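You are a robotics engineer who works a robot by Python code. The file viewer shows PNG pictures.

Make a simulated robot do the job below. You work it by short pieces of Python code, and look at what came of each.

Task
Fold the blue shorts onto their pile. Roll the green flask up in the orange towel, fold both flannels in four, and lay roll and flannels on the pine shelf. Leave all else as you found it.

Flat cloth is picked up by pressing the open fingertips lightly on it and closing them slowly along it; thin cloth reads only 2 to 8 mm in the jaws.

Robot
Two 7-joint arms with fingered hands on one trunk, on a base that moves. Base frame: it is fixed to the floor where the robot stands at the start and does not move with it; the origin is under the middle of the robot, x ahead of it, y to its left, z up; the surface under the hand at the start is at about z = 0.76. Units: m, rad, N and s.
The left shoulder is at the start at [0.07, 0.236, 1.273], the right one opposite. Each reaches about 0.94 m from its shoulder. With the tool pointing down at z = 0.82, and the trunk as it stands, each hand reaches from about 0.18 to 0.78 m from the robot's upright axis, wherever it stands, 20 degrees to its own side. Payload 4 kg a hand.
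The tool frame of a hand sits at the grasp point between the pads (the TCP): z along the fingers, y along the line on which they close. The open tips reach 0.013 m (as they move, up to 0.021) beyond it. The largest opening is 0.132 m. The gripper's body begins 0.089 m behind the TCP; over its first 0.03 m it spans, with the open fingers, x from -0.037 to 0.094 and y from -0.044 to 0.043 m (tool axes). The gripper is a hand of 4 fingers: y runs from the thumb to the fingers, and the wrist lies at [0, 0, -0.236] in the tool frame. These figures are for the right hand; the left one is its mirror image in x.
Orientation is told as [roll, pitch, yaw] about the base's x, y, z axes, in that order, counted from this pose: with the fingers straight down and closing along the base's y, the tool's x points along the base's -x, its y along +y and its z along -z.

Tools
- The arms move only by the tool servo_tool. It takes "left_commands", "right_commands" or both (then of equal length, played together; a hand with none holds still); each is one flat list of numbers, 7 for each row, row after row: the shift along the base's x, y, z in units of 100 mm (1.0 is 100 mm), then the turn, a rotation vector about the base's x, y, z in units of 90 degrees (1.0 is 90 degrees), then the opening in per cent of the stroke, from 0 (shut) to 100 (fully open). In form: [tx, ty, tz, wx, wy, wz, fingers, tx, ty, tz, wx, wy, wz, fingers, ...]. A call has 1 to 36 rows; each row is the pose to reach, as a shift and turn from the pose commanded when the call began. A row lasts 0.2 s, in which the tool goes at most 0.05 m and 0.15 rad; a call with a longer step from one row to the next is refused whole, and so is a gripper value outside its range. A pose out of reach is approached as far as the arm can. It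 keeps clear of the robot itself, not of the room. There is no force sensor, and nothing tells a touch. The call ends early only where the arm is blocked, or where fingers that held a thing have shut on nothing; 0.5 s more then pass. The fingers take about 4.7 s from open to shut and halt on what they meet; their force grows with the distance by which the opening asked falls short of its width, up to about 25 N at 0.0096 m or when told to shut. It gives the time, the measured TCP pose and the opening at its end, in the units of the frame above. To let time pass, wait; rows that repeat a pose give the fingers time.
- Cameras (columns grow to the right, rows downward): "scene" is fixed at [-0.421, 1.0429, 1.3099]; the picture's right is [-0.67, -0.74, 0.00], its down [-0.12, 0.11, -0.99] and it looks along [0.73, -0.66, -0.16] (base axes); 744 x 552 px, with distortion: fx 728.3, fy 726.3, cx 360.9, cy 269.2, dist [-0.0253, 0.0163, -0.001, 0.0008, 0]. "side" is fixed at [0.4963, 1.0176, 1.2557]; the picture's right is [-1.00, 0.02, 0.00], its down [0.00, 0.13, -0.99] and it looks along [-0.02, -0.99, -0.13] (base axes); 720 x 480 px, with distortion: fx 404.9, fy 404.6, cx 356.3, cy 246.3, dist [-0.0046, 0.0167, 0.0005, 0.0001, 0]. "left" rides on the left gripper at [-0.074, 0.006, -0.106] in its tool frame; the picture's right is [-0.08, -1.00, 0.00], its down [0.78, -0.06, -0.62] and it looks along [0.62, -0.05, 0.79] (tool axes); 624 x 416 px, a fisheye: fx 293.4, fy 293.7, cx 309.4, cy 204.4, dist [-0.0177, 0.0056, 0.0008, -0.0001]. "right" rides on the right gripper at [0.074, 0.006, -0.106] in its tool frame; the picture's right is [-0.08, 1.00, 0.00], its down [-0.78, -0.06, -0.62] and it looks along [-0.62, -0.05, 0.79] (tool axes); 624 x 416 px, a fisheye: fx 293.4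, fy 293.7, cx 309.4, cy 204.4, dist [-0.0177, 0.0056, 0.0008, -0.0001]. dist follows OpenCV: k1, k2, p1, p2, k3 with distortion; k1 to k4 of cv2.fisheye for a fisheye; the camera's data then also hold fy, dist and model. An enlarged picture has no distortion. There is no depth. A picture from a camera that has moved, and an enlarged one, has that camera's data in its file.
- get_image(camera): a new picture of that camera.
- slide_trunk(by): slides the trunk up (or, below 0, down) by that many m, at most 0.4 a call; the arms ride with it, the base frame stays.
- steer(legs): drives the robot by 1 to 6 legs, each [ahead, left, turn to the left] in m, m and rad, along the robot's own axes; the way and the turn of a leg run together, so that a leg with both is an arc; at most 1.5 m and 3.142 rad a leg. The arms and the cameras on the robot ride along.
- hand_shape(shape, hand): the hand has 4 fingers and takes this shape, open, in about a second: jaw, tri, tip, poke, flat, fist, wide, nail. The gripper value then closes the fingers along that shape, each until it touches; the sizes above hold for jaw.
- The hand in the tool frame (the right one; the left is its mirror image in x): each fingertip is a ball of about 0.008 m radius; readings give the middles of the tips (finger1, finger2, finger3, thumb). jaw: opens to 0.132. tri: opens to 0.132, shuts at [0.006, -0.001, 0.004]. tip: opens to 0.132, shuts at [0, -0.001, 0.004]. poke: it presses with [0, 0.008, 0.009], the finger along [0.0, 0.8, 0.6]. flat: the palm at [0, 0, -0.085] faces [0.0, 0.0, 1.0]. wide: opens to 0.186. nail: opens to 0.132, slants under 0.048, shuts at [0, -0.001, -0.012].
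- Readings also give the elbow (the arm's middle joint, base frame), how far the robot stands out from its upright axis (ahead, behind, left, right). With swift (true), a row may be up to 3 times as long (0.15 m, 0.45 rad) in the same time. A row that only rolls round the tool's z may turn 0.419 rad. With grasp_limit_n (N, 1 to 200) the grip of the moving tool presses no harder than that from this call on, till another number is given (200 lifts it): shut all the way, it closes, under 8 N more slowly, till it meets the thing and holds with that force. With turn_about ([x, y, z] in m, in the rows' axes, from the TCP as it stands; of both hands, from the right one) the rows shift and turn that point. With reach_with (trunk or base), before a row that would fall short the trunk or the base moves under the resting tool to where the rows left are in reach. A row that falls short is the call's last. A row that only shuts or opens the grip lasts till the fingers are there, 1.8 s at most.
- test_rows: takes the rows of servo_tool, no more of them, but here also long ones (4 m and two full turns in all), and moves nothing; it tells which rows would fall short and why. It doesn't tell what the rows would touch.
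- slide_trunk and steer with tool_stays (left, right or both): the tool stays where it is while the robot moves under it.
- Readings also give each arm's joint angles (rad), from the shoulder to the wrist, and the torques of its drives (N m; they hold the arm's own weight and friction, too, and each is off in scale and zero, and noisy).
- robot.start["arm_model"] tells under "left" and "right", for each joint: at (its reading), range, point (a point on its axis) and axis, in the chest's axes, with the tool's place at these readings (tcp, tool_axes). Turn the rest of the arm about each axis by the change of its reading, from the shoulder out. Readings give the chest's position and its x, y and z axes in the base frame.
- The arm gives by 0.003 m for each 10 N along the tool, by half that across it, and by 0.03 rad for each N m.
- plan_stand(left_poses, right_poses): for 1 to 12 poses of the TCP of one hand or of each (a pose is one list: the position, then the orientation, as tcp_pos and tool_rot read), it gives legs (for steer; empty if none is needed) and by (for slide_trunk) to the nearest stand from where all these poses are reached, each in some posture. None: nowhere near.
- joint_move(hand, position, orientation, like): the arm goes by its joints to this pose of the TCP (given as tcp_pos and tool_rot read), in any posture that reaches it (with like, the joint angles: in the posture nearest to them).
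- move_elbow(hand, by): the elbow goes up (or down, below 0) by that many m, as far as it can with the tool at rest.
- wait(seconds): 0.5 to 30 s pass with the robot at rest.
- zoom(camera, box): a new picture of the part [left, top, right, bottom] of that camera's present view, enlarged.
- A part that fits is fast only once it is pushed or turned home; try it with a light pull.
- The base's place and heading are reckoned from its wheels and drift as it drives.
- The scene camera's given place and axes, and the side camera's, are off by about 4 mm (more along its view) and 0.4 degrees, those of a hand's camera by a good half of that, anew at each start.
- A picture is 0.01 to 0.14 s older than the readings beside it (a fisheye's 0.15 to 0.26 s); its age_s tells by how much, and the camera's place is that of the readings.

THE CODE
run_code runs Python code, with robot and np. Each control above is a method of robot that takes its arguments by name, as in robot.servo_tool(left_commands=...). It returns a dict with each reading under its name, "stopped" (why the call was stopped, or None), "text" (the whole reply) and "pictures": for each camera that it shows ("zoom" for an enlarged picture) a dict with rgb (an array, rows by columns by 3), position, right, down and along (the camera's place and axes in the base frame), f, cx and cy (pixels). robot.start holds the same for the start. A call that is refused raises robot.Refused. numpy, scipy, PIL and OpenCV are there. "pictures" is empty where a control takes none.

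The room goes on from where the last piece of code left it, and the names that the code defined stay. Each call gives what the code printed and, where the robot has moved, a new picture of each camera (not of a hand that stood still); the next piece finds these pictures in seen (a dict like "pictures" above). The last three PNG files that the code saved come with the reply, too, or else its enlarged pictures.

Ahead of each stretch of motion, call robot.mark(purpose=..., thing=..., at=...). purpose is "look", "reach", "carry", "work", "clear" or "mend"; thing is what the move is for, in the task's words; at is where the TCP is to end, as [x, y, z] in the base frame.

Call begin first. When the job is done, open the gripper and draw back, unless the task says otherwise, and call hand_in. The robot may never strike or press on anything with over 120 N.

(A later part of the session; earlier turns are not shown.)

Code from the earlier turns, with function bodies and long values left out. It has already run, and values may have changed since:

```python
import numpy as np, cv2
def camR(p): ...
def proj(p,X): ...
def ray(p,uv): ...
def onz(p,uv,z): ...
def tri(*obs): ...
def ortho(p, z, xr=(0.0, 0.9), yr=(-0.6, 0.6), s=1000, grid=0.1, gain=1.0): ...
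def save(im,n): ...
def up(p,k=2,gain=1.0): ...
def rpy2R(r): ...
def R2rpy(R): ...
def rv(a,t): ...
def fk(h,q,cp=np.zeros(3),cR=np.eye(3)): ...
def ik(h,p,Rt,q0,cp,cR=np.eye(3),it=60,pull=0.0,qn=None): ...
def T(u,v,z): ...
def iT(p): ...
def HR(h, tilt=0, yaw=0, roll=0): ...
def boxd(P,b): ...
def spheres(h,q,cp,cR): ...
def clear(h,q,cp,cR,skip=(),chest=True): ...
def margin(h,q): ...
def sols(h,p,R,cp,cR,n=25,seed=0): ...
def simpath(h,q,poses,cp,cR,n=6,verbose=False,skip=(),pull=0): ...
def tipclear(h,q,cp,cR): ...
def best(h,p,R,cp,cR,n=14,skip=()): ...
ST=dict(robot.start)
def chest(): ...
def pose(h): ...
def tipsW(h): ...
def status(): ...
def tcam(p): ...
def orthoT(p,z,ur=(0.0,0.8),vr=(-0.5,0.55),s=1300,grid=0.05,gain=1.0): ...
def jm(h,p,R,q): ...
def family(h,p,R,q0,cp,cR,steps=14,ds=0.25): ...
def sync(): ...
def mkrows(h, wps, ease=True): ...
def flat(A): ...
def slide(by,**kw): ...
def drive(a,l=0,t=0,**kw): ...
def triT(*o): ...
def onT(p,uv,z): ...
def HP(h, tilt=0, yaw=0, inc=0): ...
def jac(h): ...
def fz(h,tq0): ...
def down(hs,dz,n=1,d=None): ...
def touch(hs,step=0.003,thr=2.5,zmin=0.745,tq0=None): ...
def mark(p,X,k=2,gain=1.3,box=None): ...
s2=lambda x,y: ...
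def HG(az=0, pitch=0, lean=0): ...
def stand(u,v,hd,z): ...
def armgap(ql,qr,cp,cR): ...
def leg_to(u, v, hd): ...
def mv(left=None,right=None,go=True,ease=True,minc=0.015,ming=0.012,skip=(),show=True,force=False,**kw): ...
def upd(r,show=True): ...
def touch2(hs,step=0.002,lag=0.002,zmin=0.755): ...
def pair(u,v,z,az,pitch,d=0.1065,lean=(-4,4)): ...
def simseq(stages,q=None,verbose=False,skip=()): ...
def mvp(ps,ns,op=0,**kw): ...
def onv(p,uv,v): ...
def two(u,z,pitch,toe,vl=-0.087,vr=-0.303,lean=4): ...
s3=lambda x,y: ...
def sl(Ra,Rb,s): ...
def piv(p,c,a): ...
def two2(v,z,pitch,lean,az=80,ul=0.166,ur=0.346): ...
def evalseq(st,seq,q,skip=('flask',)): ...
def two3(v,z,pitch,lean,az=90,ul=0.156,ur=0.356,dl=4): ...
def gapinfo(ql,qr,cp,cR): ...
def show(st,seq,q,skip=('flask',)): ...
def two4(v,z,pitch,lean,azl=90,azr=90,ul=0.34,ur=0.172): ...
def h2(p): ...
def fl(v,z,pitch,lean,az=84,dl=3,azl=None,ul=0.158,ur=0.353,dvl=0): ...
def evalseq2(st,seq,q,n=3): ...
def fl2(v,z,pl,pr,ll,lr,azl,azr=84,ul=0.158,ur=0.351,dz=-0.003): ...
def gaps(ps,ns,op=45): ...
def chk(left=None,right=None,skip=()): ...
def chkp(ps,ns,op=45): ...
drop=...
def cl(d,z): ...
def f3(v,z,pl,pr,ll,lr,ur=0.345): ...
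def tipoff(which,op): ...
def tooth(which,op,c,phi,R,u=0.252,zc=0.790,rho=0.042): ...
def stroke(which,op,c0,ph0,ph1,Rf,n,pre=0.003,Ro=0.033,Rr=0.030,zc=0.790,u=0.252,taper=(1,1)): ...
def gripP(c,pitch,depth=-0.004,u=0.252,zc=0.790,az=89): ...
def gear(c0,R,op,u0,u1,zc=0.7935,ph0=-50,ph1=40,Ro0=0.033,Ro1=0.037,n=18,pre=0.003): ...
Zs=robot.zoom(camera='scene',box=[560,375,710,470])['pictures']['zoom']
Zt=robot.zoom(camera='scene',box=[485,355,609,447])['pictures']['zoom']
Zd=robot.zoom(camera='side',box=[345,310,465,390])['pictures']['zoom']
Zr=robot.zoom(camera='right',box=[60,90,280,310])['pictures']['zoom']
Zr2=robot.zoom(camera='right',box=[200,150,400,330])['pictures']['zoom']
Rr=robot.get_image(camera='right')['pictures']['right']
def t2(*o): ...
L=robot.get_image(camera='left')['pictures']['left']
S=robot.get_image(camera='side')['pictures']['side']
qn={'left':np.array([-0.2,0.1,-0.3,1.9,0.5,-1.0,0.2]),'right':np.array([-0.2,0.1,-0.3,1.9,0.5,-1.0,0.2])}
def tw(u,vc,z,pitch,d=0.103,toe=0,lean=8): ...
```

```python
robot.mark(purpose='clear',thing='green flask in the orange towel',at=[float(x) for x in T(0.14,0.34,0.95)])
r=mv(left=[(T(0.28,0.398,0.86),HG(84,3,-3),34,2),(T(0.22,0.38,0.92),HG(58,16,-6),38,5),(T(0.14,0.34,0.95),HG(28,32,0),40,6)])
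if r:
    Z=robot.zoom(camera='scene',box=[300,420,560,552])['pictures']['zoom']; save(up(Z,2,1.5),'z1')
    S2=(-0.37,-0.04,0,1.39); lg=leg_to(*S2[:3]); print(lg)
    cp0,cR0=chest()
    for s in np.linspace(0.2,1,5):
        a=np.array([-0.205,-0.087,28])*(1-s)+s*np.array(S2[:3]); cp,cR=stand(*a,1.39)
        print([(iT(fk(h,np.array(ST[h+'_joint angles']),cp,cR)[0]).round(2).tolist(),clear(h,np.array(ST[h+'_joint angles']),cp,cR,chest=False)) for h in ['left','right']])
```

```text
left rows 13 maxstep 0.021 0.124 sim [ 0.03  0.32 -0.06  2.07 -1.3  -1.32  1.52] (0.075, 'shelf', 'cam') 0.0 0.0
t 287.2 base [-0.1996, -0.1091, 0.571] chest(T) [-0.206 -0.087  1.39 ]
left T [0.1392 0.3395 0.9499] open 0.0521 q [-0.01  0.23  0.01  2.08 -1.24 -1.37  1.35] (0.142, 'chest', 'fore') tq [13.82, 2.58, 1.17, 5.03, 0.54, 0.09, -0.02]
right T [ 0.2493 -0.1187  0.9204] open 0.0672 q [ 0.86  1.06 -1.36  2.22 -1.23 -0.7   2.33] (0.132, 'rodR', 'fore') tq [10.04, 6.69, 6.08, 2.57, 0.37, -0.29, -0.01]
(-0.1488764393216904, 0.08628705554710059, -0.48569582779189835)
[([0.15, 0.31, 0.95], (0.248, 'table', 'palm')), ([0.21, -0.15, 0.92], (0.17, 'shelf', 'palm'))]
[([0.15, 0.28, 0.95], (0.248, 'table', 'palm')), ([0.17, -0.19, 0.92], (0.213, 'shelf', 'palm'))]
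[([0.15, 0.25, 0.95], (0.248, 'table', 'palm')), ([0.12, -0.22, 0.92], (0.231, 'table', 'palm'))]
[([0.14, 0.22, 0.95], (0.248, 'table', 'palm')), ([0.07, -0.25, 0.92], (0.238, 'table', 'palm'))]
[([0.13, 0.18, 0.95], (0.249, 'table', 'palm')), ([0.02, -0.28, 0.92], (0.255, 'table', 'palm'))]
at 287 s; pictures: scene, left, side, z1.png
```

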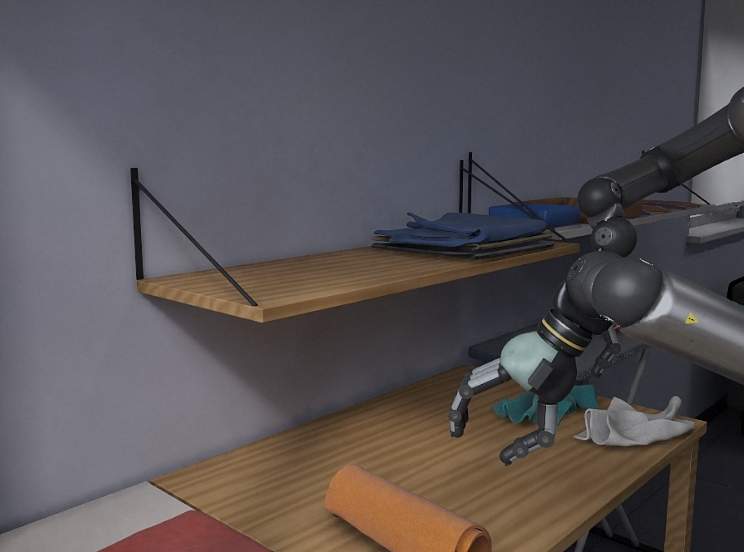

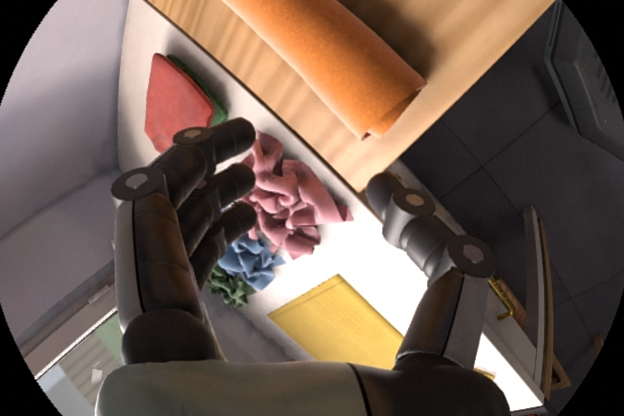

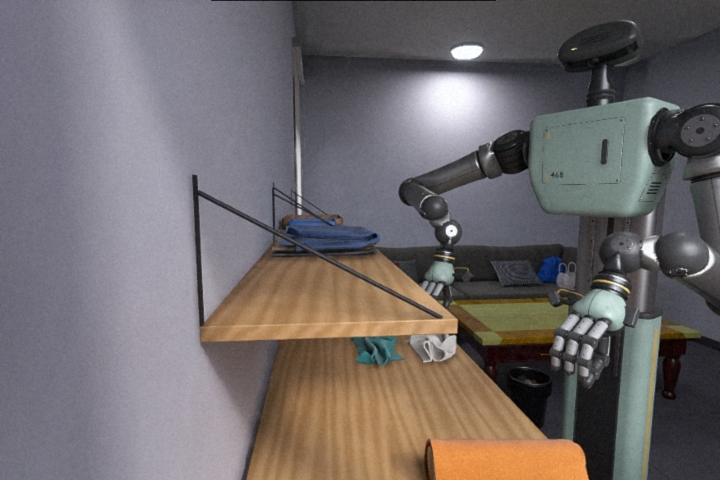

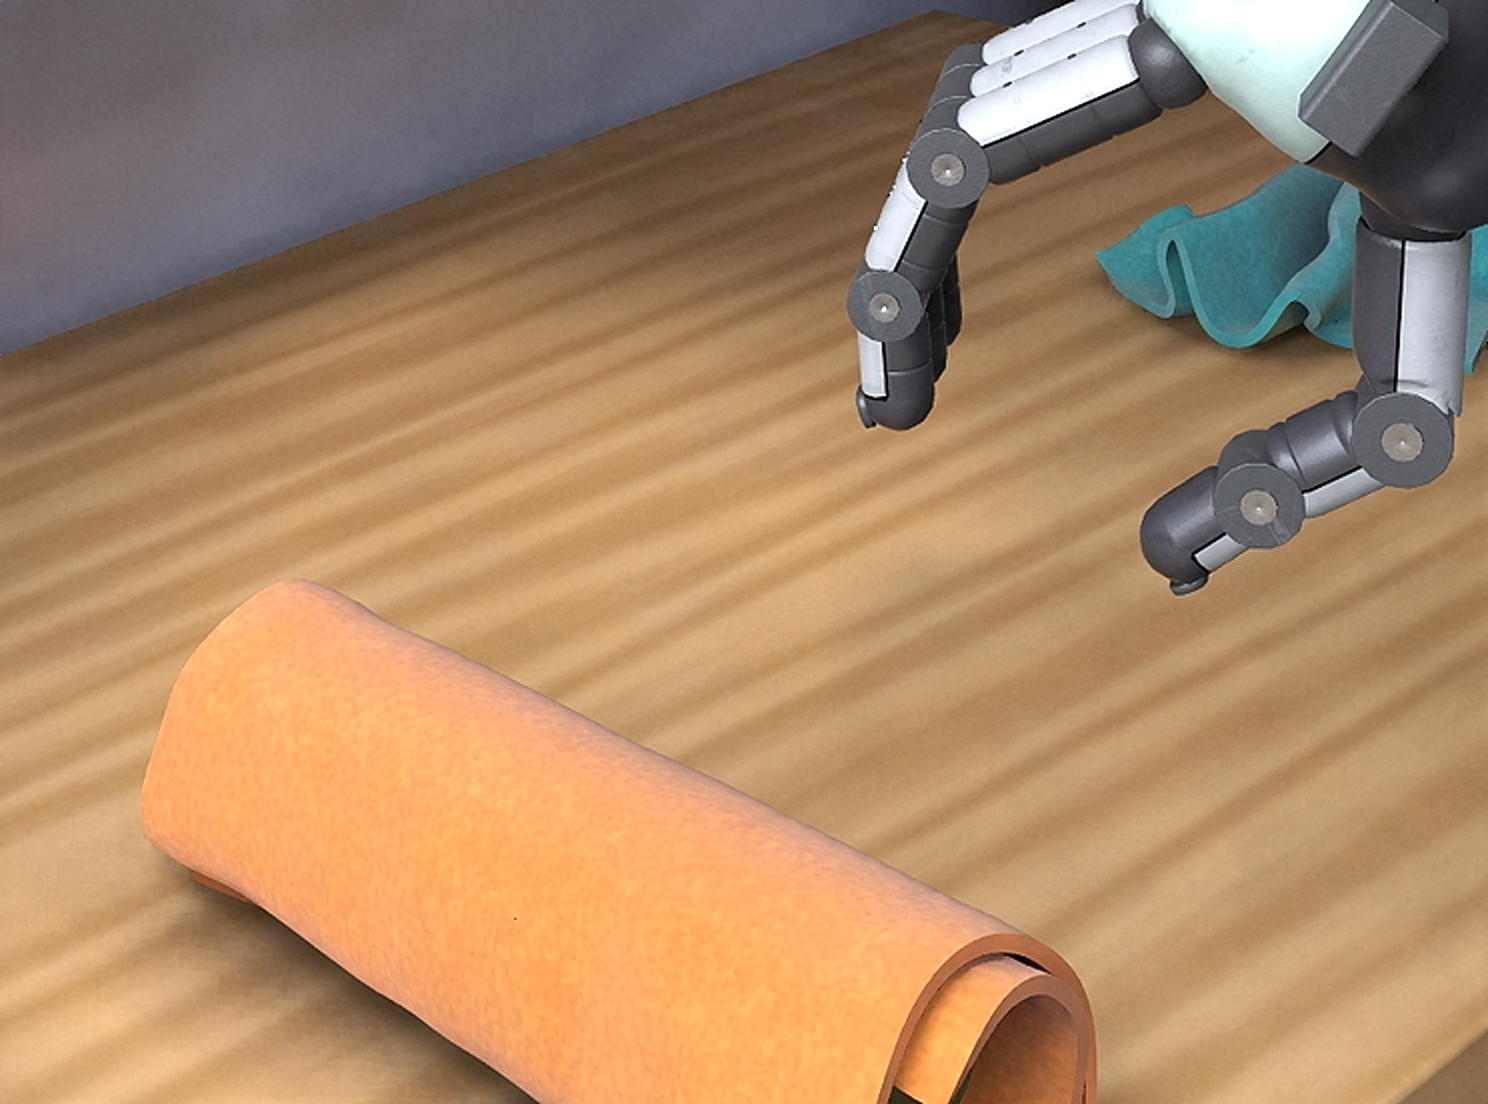

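```python
L=seen['left']
save(orthoT(L,0.0,(-1.2,0.3),(-0.6,0.8),700,0.1,2.5),'o1')
save(up(L,2,1.8),'l')
```

```text
at 287 s; pictures: o1.png, l.png
```

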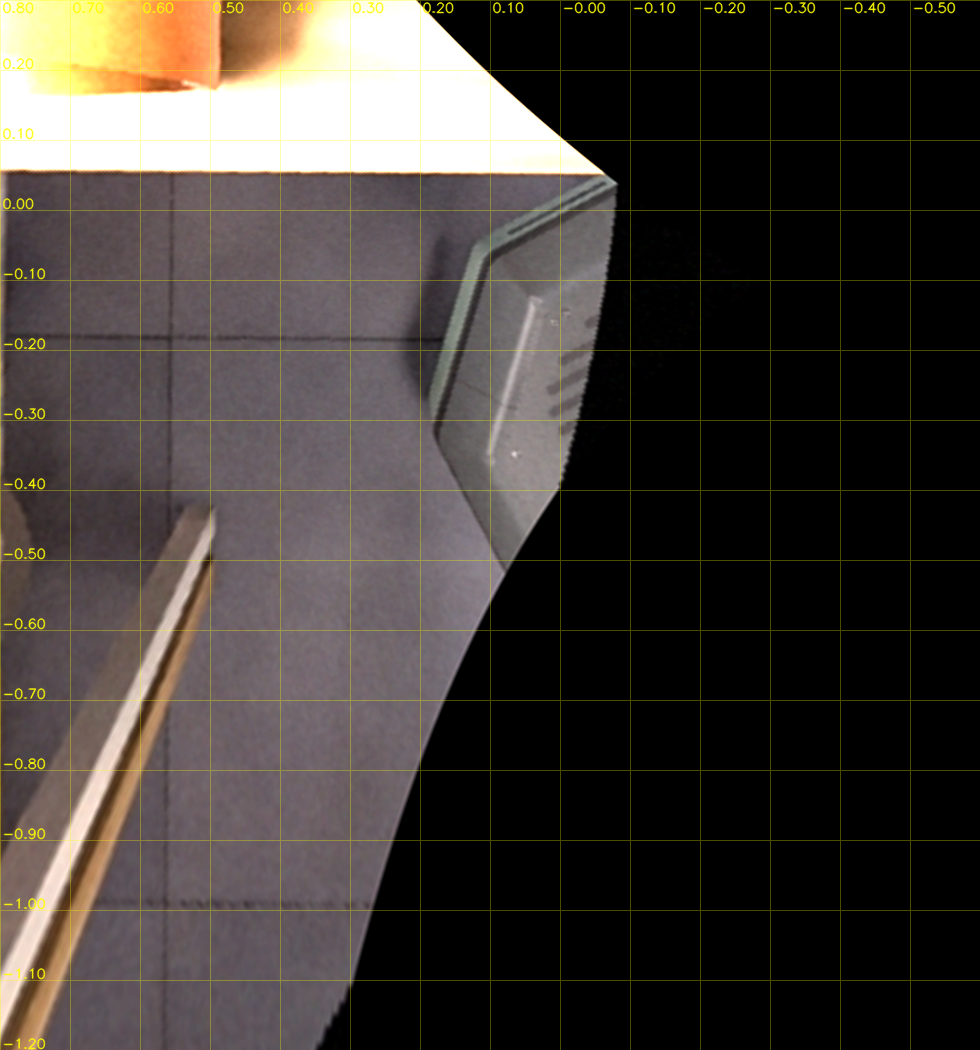

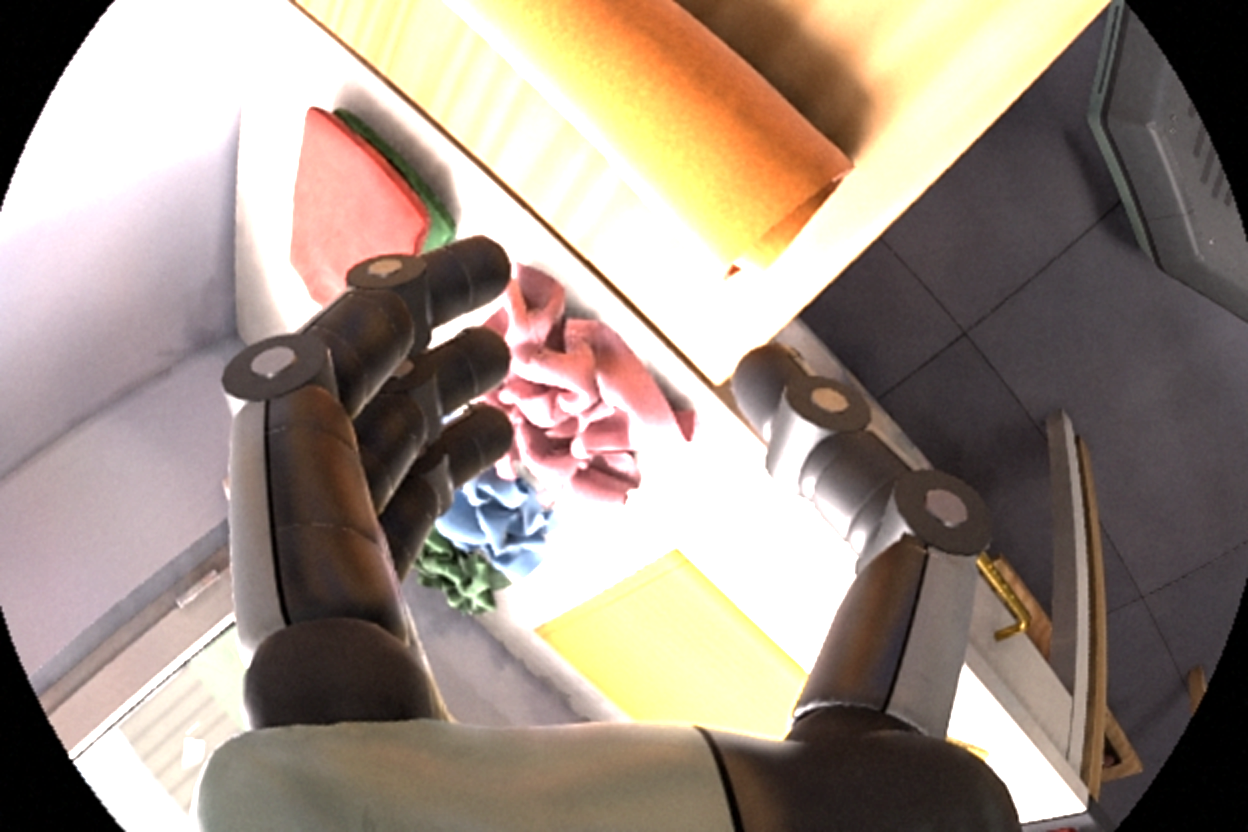

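```python
robot.mark(purpose='reach',thing='white flannel',at=[float(x) for x in T(0.10,-0.365,0.76)])
drive(*lg)
cp,cR=chest(); pR=(T(0.085,-0.362,0.815),HG(0,62))
qr=np.array(ST['right_joint angles'])
qg,e=ik('right',*pR,np.array([-0.4,0.3,-0.2,1.6,0.2,0.0,0.2]),cp,cR,it=200); print(qg.round(2),e)
for s in np.linspace(0,1,9):
    q=qr+(qg-qr)*s; t,R,_,_=fk('right',q,cp,cR); print(iT(t).round(3),clear('right',q,cp,cR),tipclear('right',q,cp,cR))
t=mv(right=[(*pR,32,10)],go=False)
```

```text
t 289.6 base [-0.3677, -0.0763, 0.089] chest(T) [-0.368 -0.043  1.39 ]
left T [0.1359 0.1766 0.9503] open 0.0521 q [-0.01  0.22  0.01  2.08 -1.24 -1.37  1.35] (0.141, 'chest', 'fore') tq [14.18, 3.19, 0.88, 4.86, 0.66, 0.25, -0.02]
right T [ 0.0224 -0.2813  0.9205] open 0.0672 q [ 0.86  1.06 -1.36  2.22 -1.23 -0.7   2.33] (0.158, 'chest', 'wrist') tq [10.06, 6.12, 6.3, 2.24, 0.43, -0.2, -0.08]
[-0.54  0.37 -0.11  1.74  0.14 -0.12  0.35] 8.31174976752798e-05
[ 0.021 -0.282  0.921] (0.158, 'chest', 'wrist') (0.169, 'table')
[ 0.027 -0.199  0.911] (0.162, 'chest', 'wrist') (0.158, 'table')
[ 0.041 -0.128  0.915] (0.171, 'chest', 'wrist') (0.157, 'table')
[ 0.065 -0.081  0.926] (0.178, 'chest', 'fore') (0.161, 'table')
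[ 0.098 -0.067  0.934] (0.177, 'chest', 'fore') (0.148, 'table')
[ 0.131 -0.09   0.929] (0.183, 'chest', 'fore') (0.12, 'table')
[ 0.151 -0.151  0.905] (0.158, 'table', 'palm') (0.085, 'table')
[ 0.141 -0.246  0.863] (0.125, 'table', 'palm') (0.039, 'table')
[ 0.085 -0.362  0.815] (0.123, 'table', 'palm') (0.051, 'table')
right rows 10 maxstep 0.022 0.128 sim [ 0.28  0.97 -1.65  1.66  1.01 -0.46  1.03] (0.122, 'table', 'palm') 0.28 0.0
TEST ['every row is in reach']
at 290 s; pictures: scene, right, left, side
```

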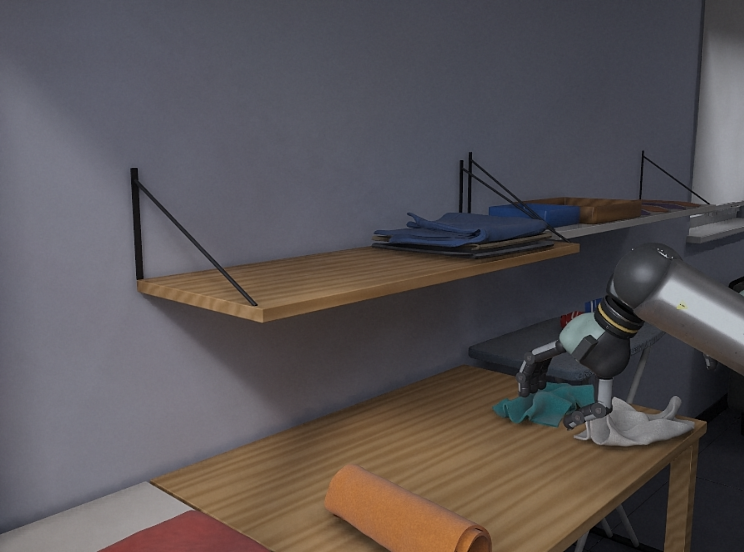

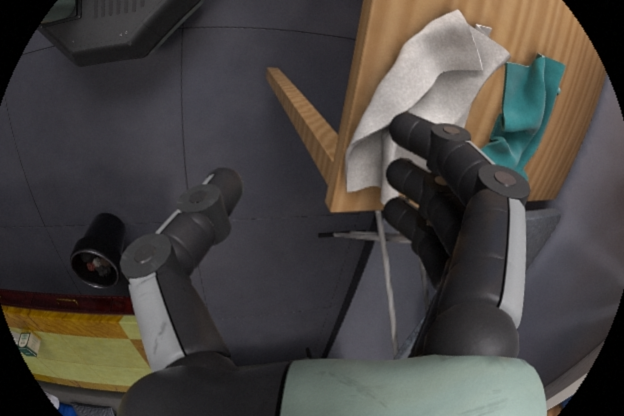

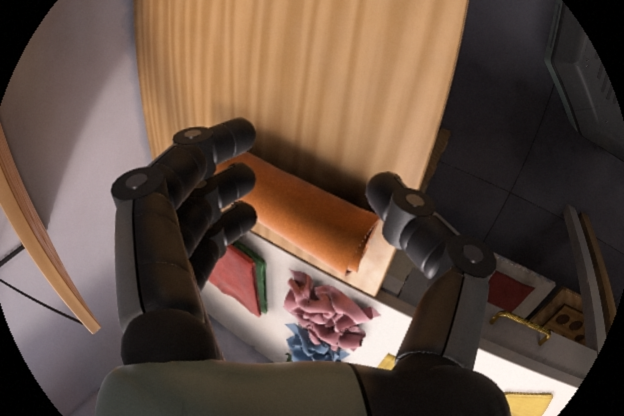

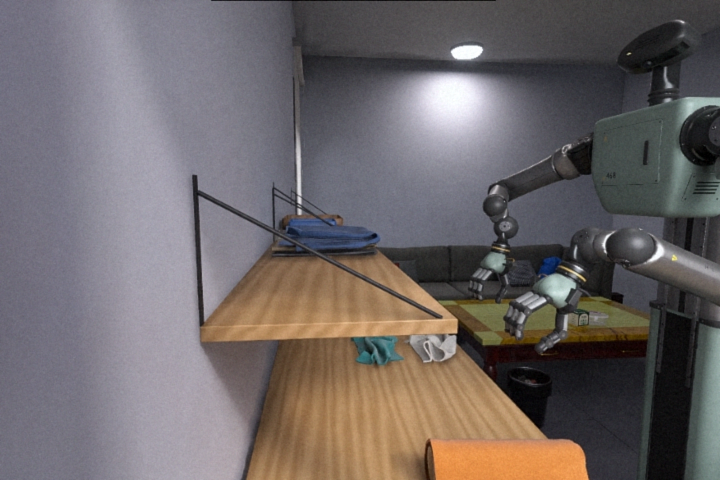

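```python
Ra=seen['right']
Za=robot.zoom(camera='right',box=[320,0,530,220])['pictures']['zoom']; save(up(Za,1,1.2),'za')
r=mv(right=[(T(0.092,-0.36,0.795),HG(0,60),30,11)])
Rr=robot.get_image(camera='right')['pictures']['right']
save(mark(Rr,list(drop('right',0.762))+[[0.1215,-0.3852,0.7731],[0.11,-0.36,0.754],[0.11,-0.41,0.754]],2,1.2),'r')
Zs=robot.zoom(camera='scene',box=[600,355,744,462])['pictures']['zoom']; save(up(Zs,2,1.45),'zw')
```

```text
right rows 11 maxstep 0.022 0.113 sim [ 0.3   0.94 -1.65  1.6   0.95 -0.47  1.08] (0.105, 'table', 'palm') 0.27 0.0
t 292.3 base [-0.3677, -0.0762, 0.089] chest(T) [-0.368 -0.044  1.39 ]
left T [0.1362 0.1763 0.9504] open 0.0521 q [-0.01  0.22  0.01  2.08 -1.24 -1.37  1.35] (0.142, 'chest', 'fore') tq [13.37, 2.91, 1.04, 5.09, 0.6, 0.17, 0.01]
right T [ 0.0921 -0.3608  0.795 ] open 0.0405 q [ 0.24  0.94 -1.56  1.61  0.93 -0.44  1.05] (0.106, 'table', 'palm') tq [5.14, 11.4, 3.57, 2.96, 1.56, 0.56, -0.06]
at 292 s; pictures: scene, right, side, za.png, r.png, zw.png
```

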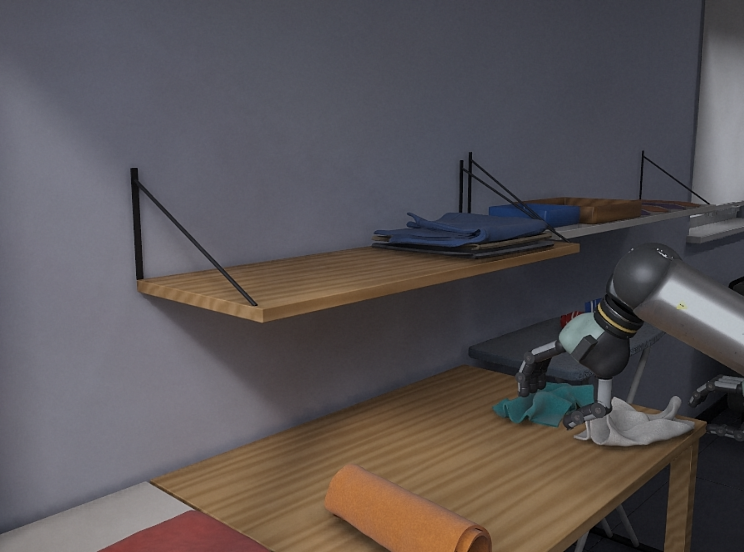

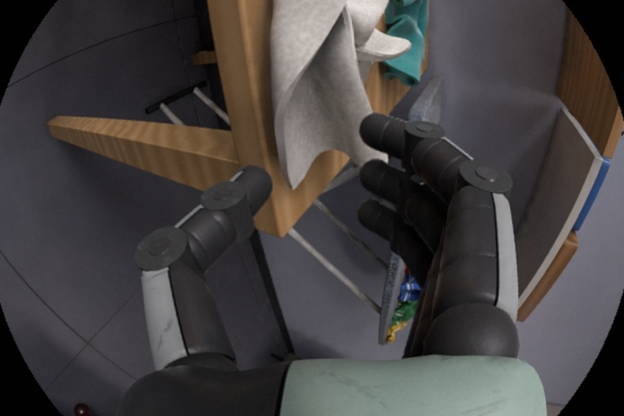

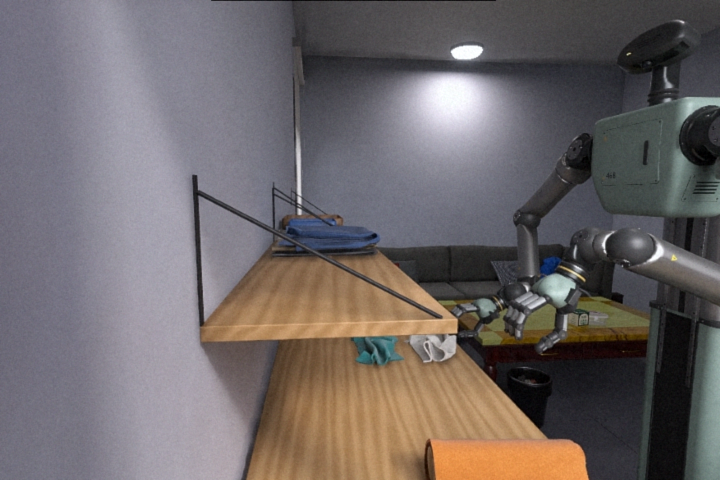

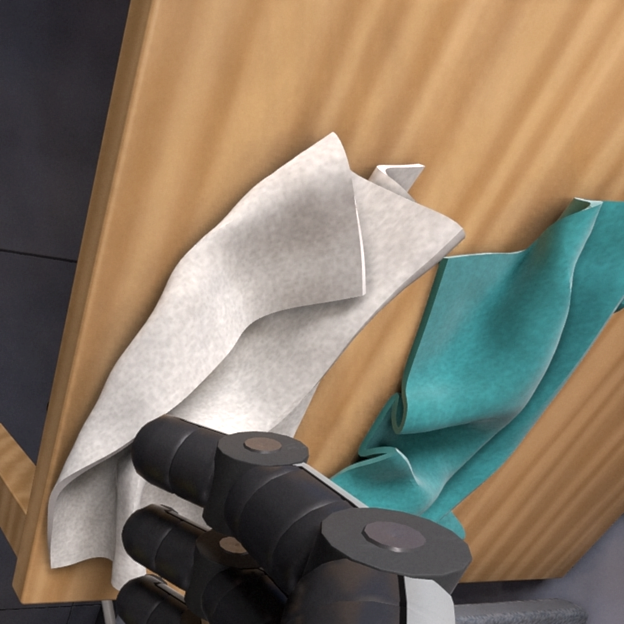

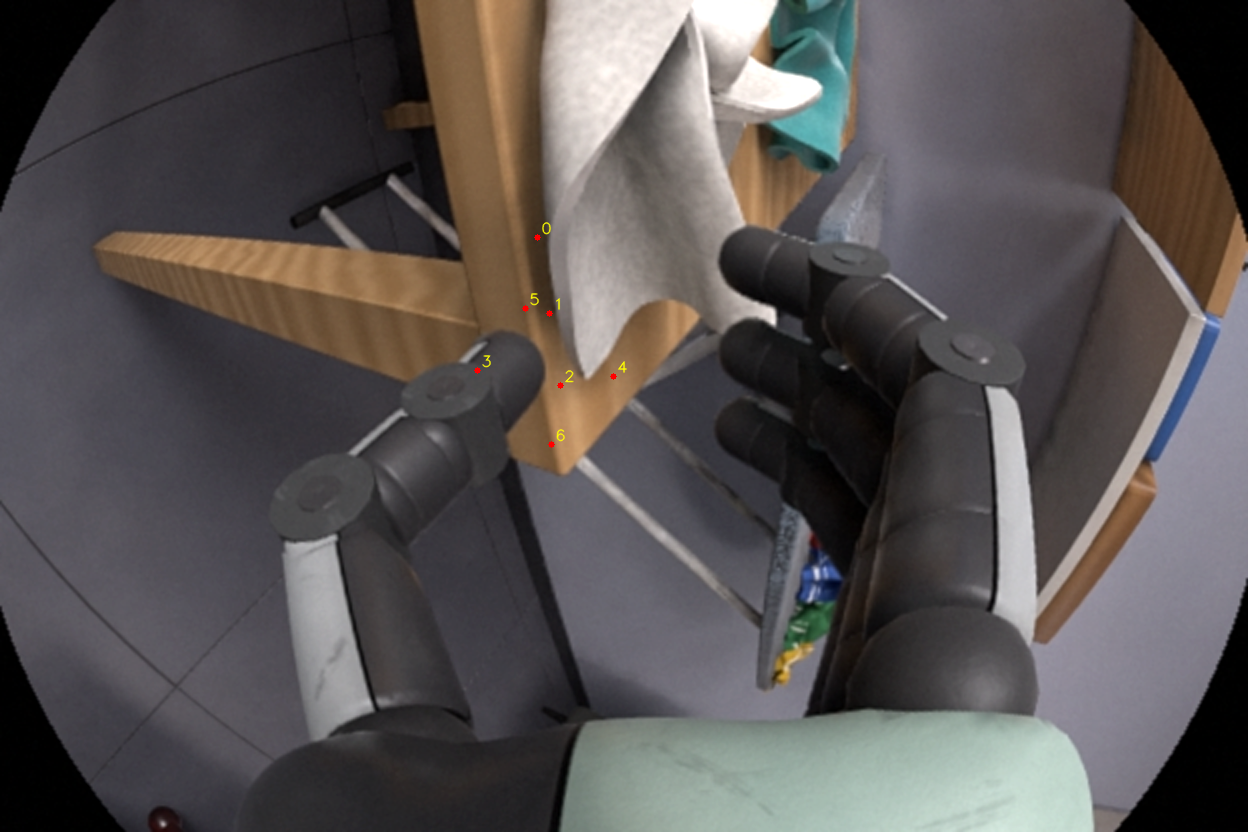

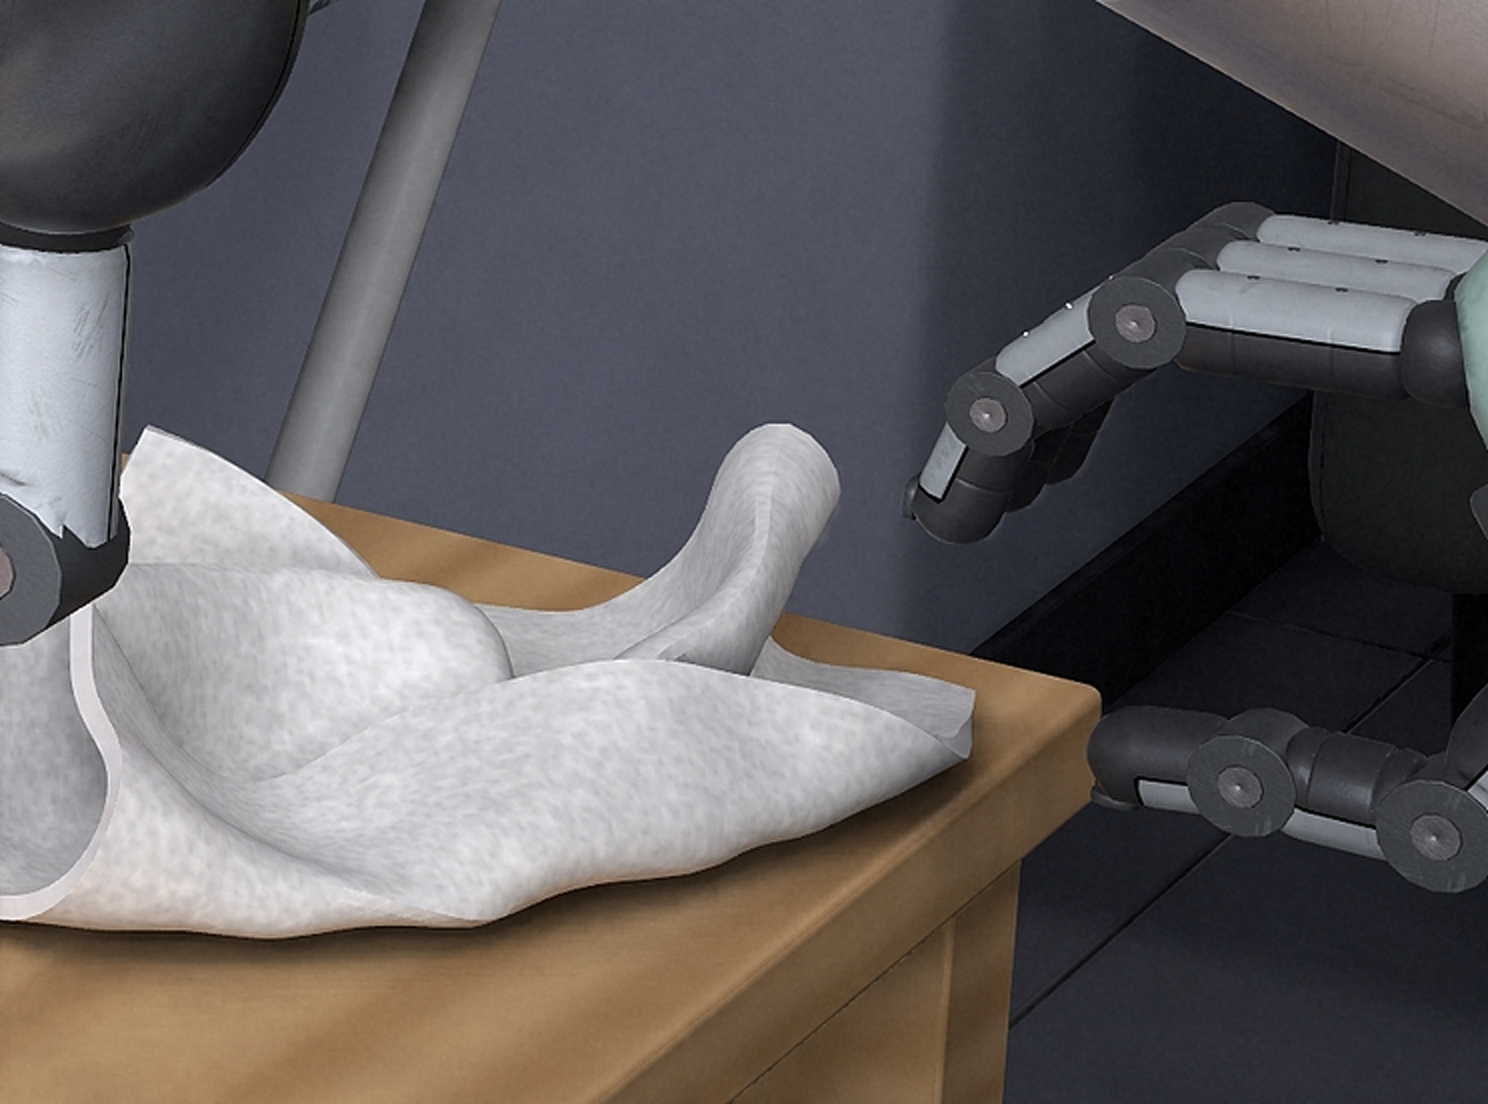

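```python
print('W3',triT((Za,(52,567)),(Rr,h2((587,377)))))
print('tbl corner',triT((Za,(25,600)),(Rr,h2((562,473)))))
print('horn base',triT((Za,(108,562)),(Rr,h2((668,300)))))
print('crease',triT((Za,(51,492)),(Rr,h2((552,238)))))
print('rim',onT(Za,[(150,5),(85,290),(30,560)],0.754),onT(Rr,[h2((488,30)),h2((520,260))],0.754))
print(iT(tipsW('right')).round(4))
```

```text
W3 (array([ 0.1235, -0.3899,  0.7618]), [0.0001, 0.0001])
tbl corner (array([ 0.1125, -0.4236,  0.7541]), [0.0009, 0.0009])
horn base (array([ 0.1551, -0.3769,  0.7752]), [0.0011, 0.0011])
crease (array([ 0.1075, -0.3347,  0.7683]), [0.0017, 0.0017])
rim [[ 0.1096 -0.1351  0.754 ]
 [ 0.1081 -0.2315  0.754 ]
 [ 0.1102 -0.3892  0.754 ]] [[ 0.1122 -0.2844  0.754 ]
 [ 0.1111 -0.3457  0.754 ]]
[[ 0.1101 -0.3381  0.8171]
 [ 0.1102 -0.3603  0.8171]
 [ 0.1098 -0.3838  0.8166]
 [ 0.0806 -0.3601  0.7692]]
at 292 s; pictures: none, as the robot has not moved
```

```python
def byf(u,v,z,R,op,n): return (T(u,v,z)-R@tipoff('finger',op),R,op,n)
vv=-0.367
tq0=np.array(ST['right_joint torques'])
r=mv(right=[byf(0.122,vv,0.79,HG(0,50),35,3),byf(0.138,vv,0.772,HG(0,45),36,3),byf(0.138,vv,0.7645,HG(0,45),36,2)],show=False)
print(iT(tipsW('right')).round(4),fz('right',tq0))
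a=robot.zoom(camera='right',box=[170,40,450,280])['pictures']['zoom']; save(up(a,2,1.2),'zr')
Zs=robot.zoom(camera='scene',box=[600,355,744,462])['pictures']['zoom']; save(up(Zs,2,1.45),'zw')
```

```text
right rows 8 maxstep 0.012 0.075 sim [ 0.36  0.94 -1.5   1.56  0.44 -0.55  1.29] (0.059, 'table', 'palm') 0.6 0.0
[[ 0.1372 -0.3439  0.7667]
 [ 0.1378 -0.3672  0.7663]
 [ 0.138  -0.3909  0.7663]
 [ 0.0911 -0.3668  0.7216]] 2.8403778690577637
at 294 s; pictures: scene, right, side, zr.png, zw.png
```

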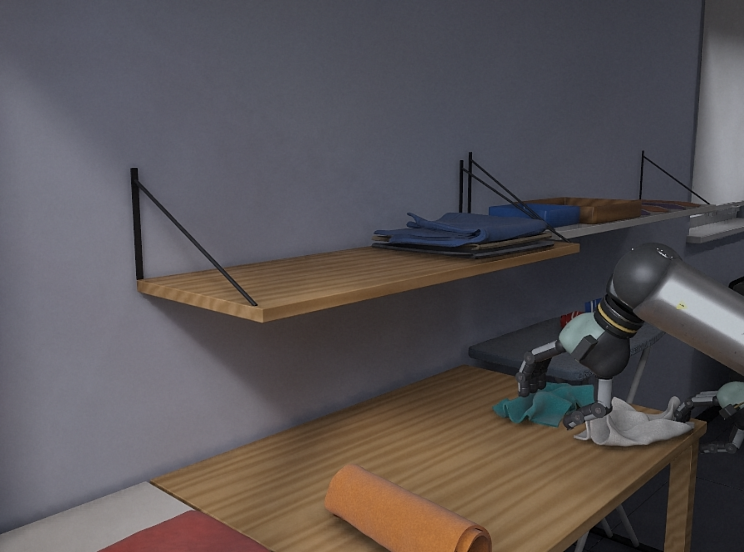

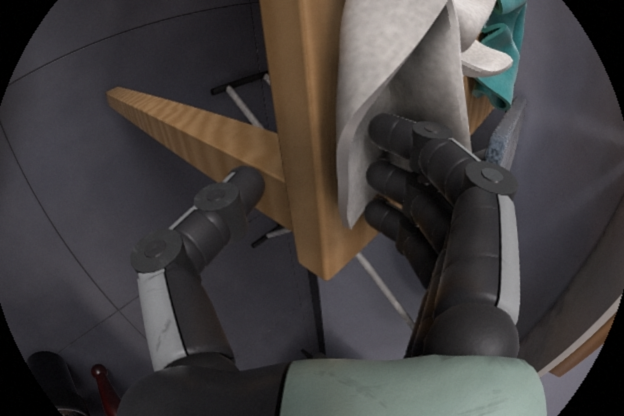

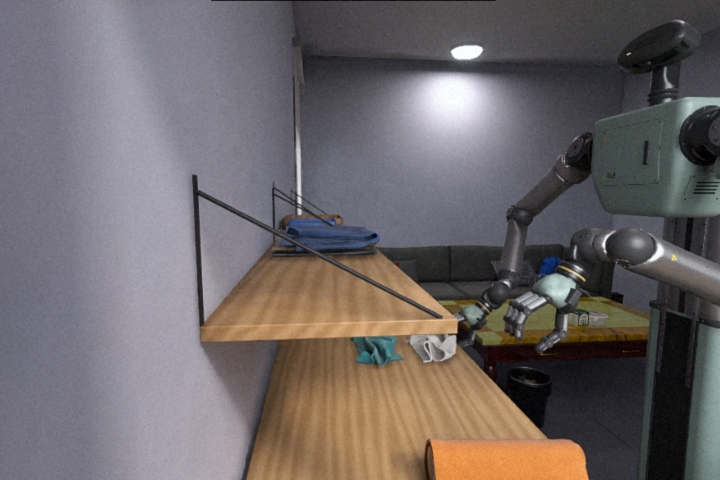

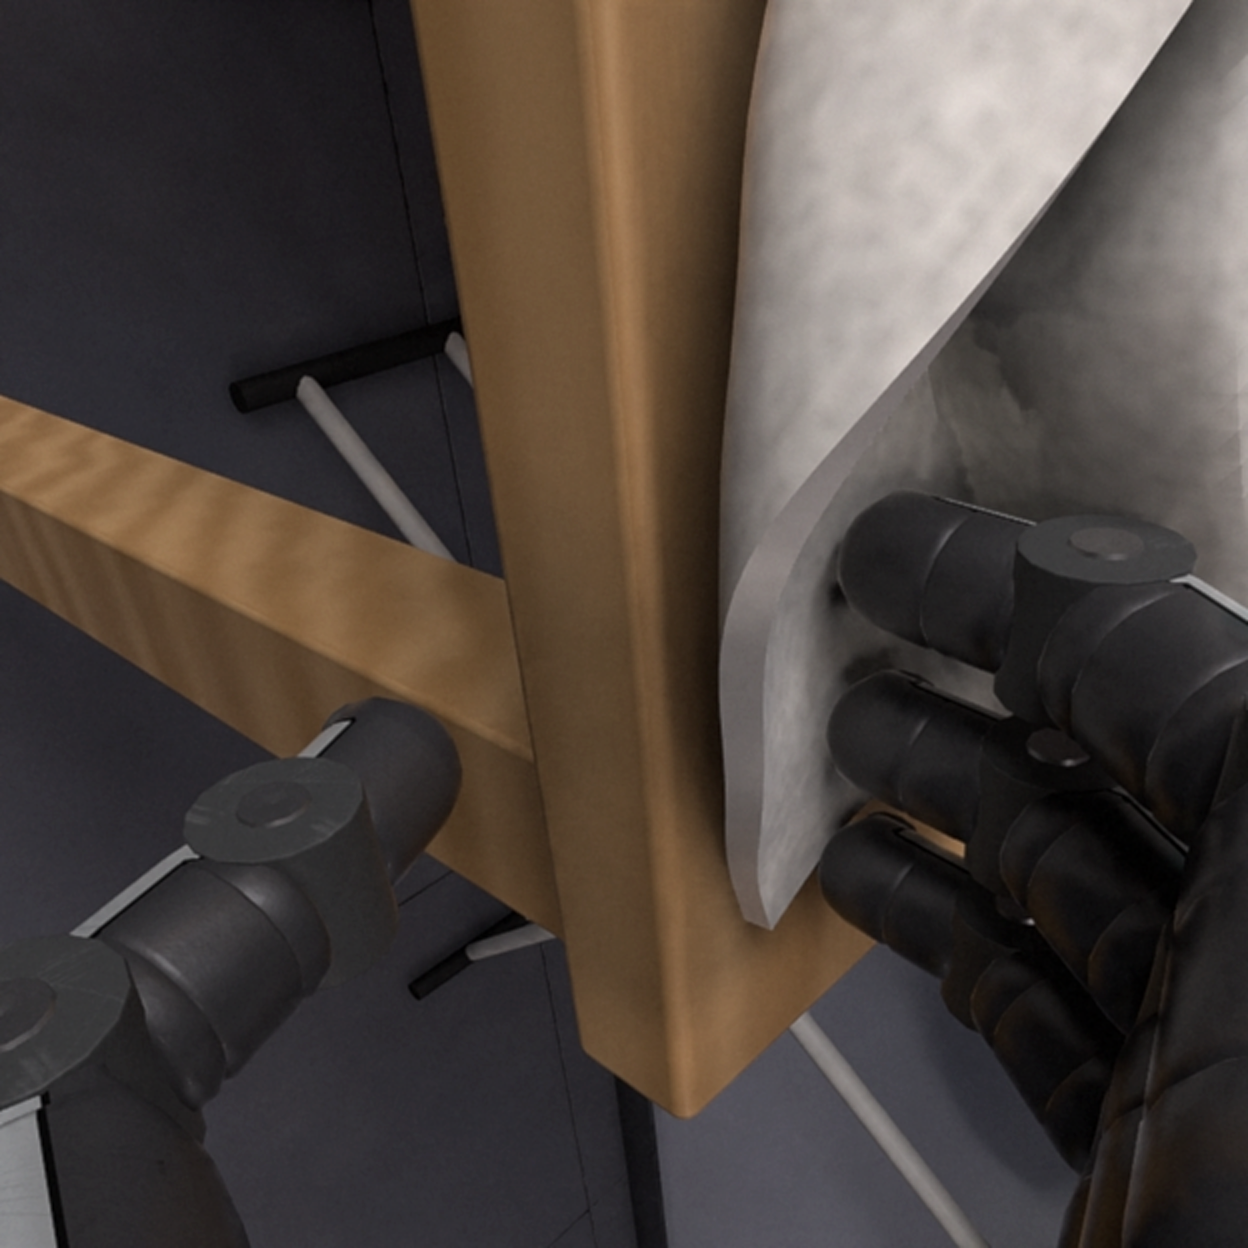

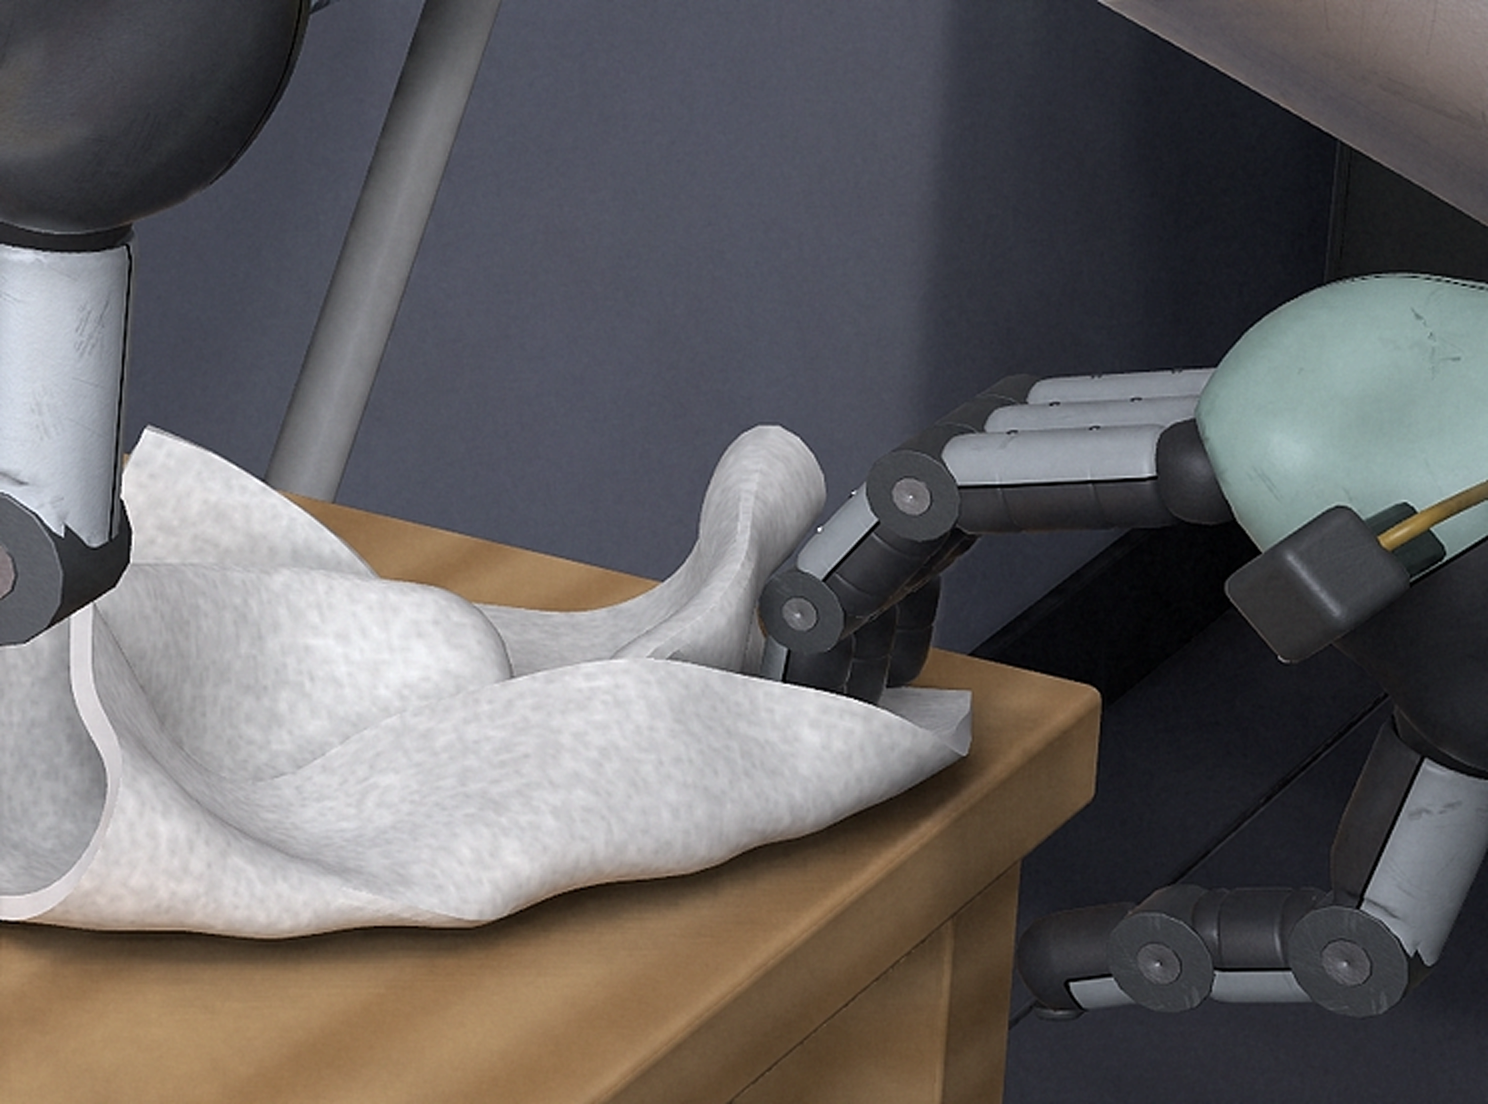

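```python
robot.mark(purpose='work',thing='white flannel',at=[float(x) for x in T(0.10,vv,0.76)])
w=[byf(0.122,vv,0.7635,HG(0,50),28,3),byf(0.108,vv,0.7638,HG(0,57),16,3),byf(0.1035,vv,0.7645,HG(0,62),6,3),byf(0.102,vv,0.766,HG(0,62),0,3)]
r=mv(right=w,show=False,ease=False)
print(iT(tipsW('right')).round(4),ST['right_opening'],np.array(ST['right_fingertips']).round(4))
a=robot.zoom(camera='right',box=[170,40,450,280])['pictures']['zoom']; save(up(a,2,1.2),'zr')
Zs=robot.zoom(camera='scene',box=[600,355,744,462])['pictures']['zoom']; save(up(Zs,2,1.45),'zw')
```

```text
right rows 12 maxstep 0.004 0.041 sim [ 0.23  0.85 -1.58  1.42  0.95 -0.37  1.12] (0.062, 'table', 'palm') 0.52 0.0
[[ 0.1022 -0.3436  0.7649]
 [ 0.1052 -0.367   0.7679]
 [ 0.1006 -0.3903  0.7637]
 [ 0.0931 -0.3655  0.7526]] 0.0 [[ 0.0233  0.0062  0.0069]
 [-0.0001  0.0103  0.0081]
 [-0.0234  0.0045  0.0059]
 [ 0.0013 -0.0089  0.0046]]
at 298 s; pictures: scene, right, side, zr.png, zw.png
```

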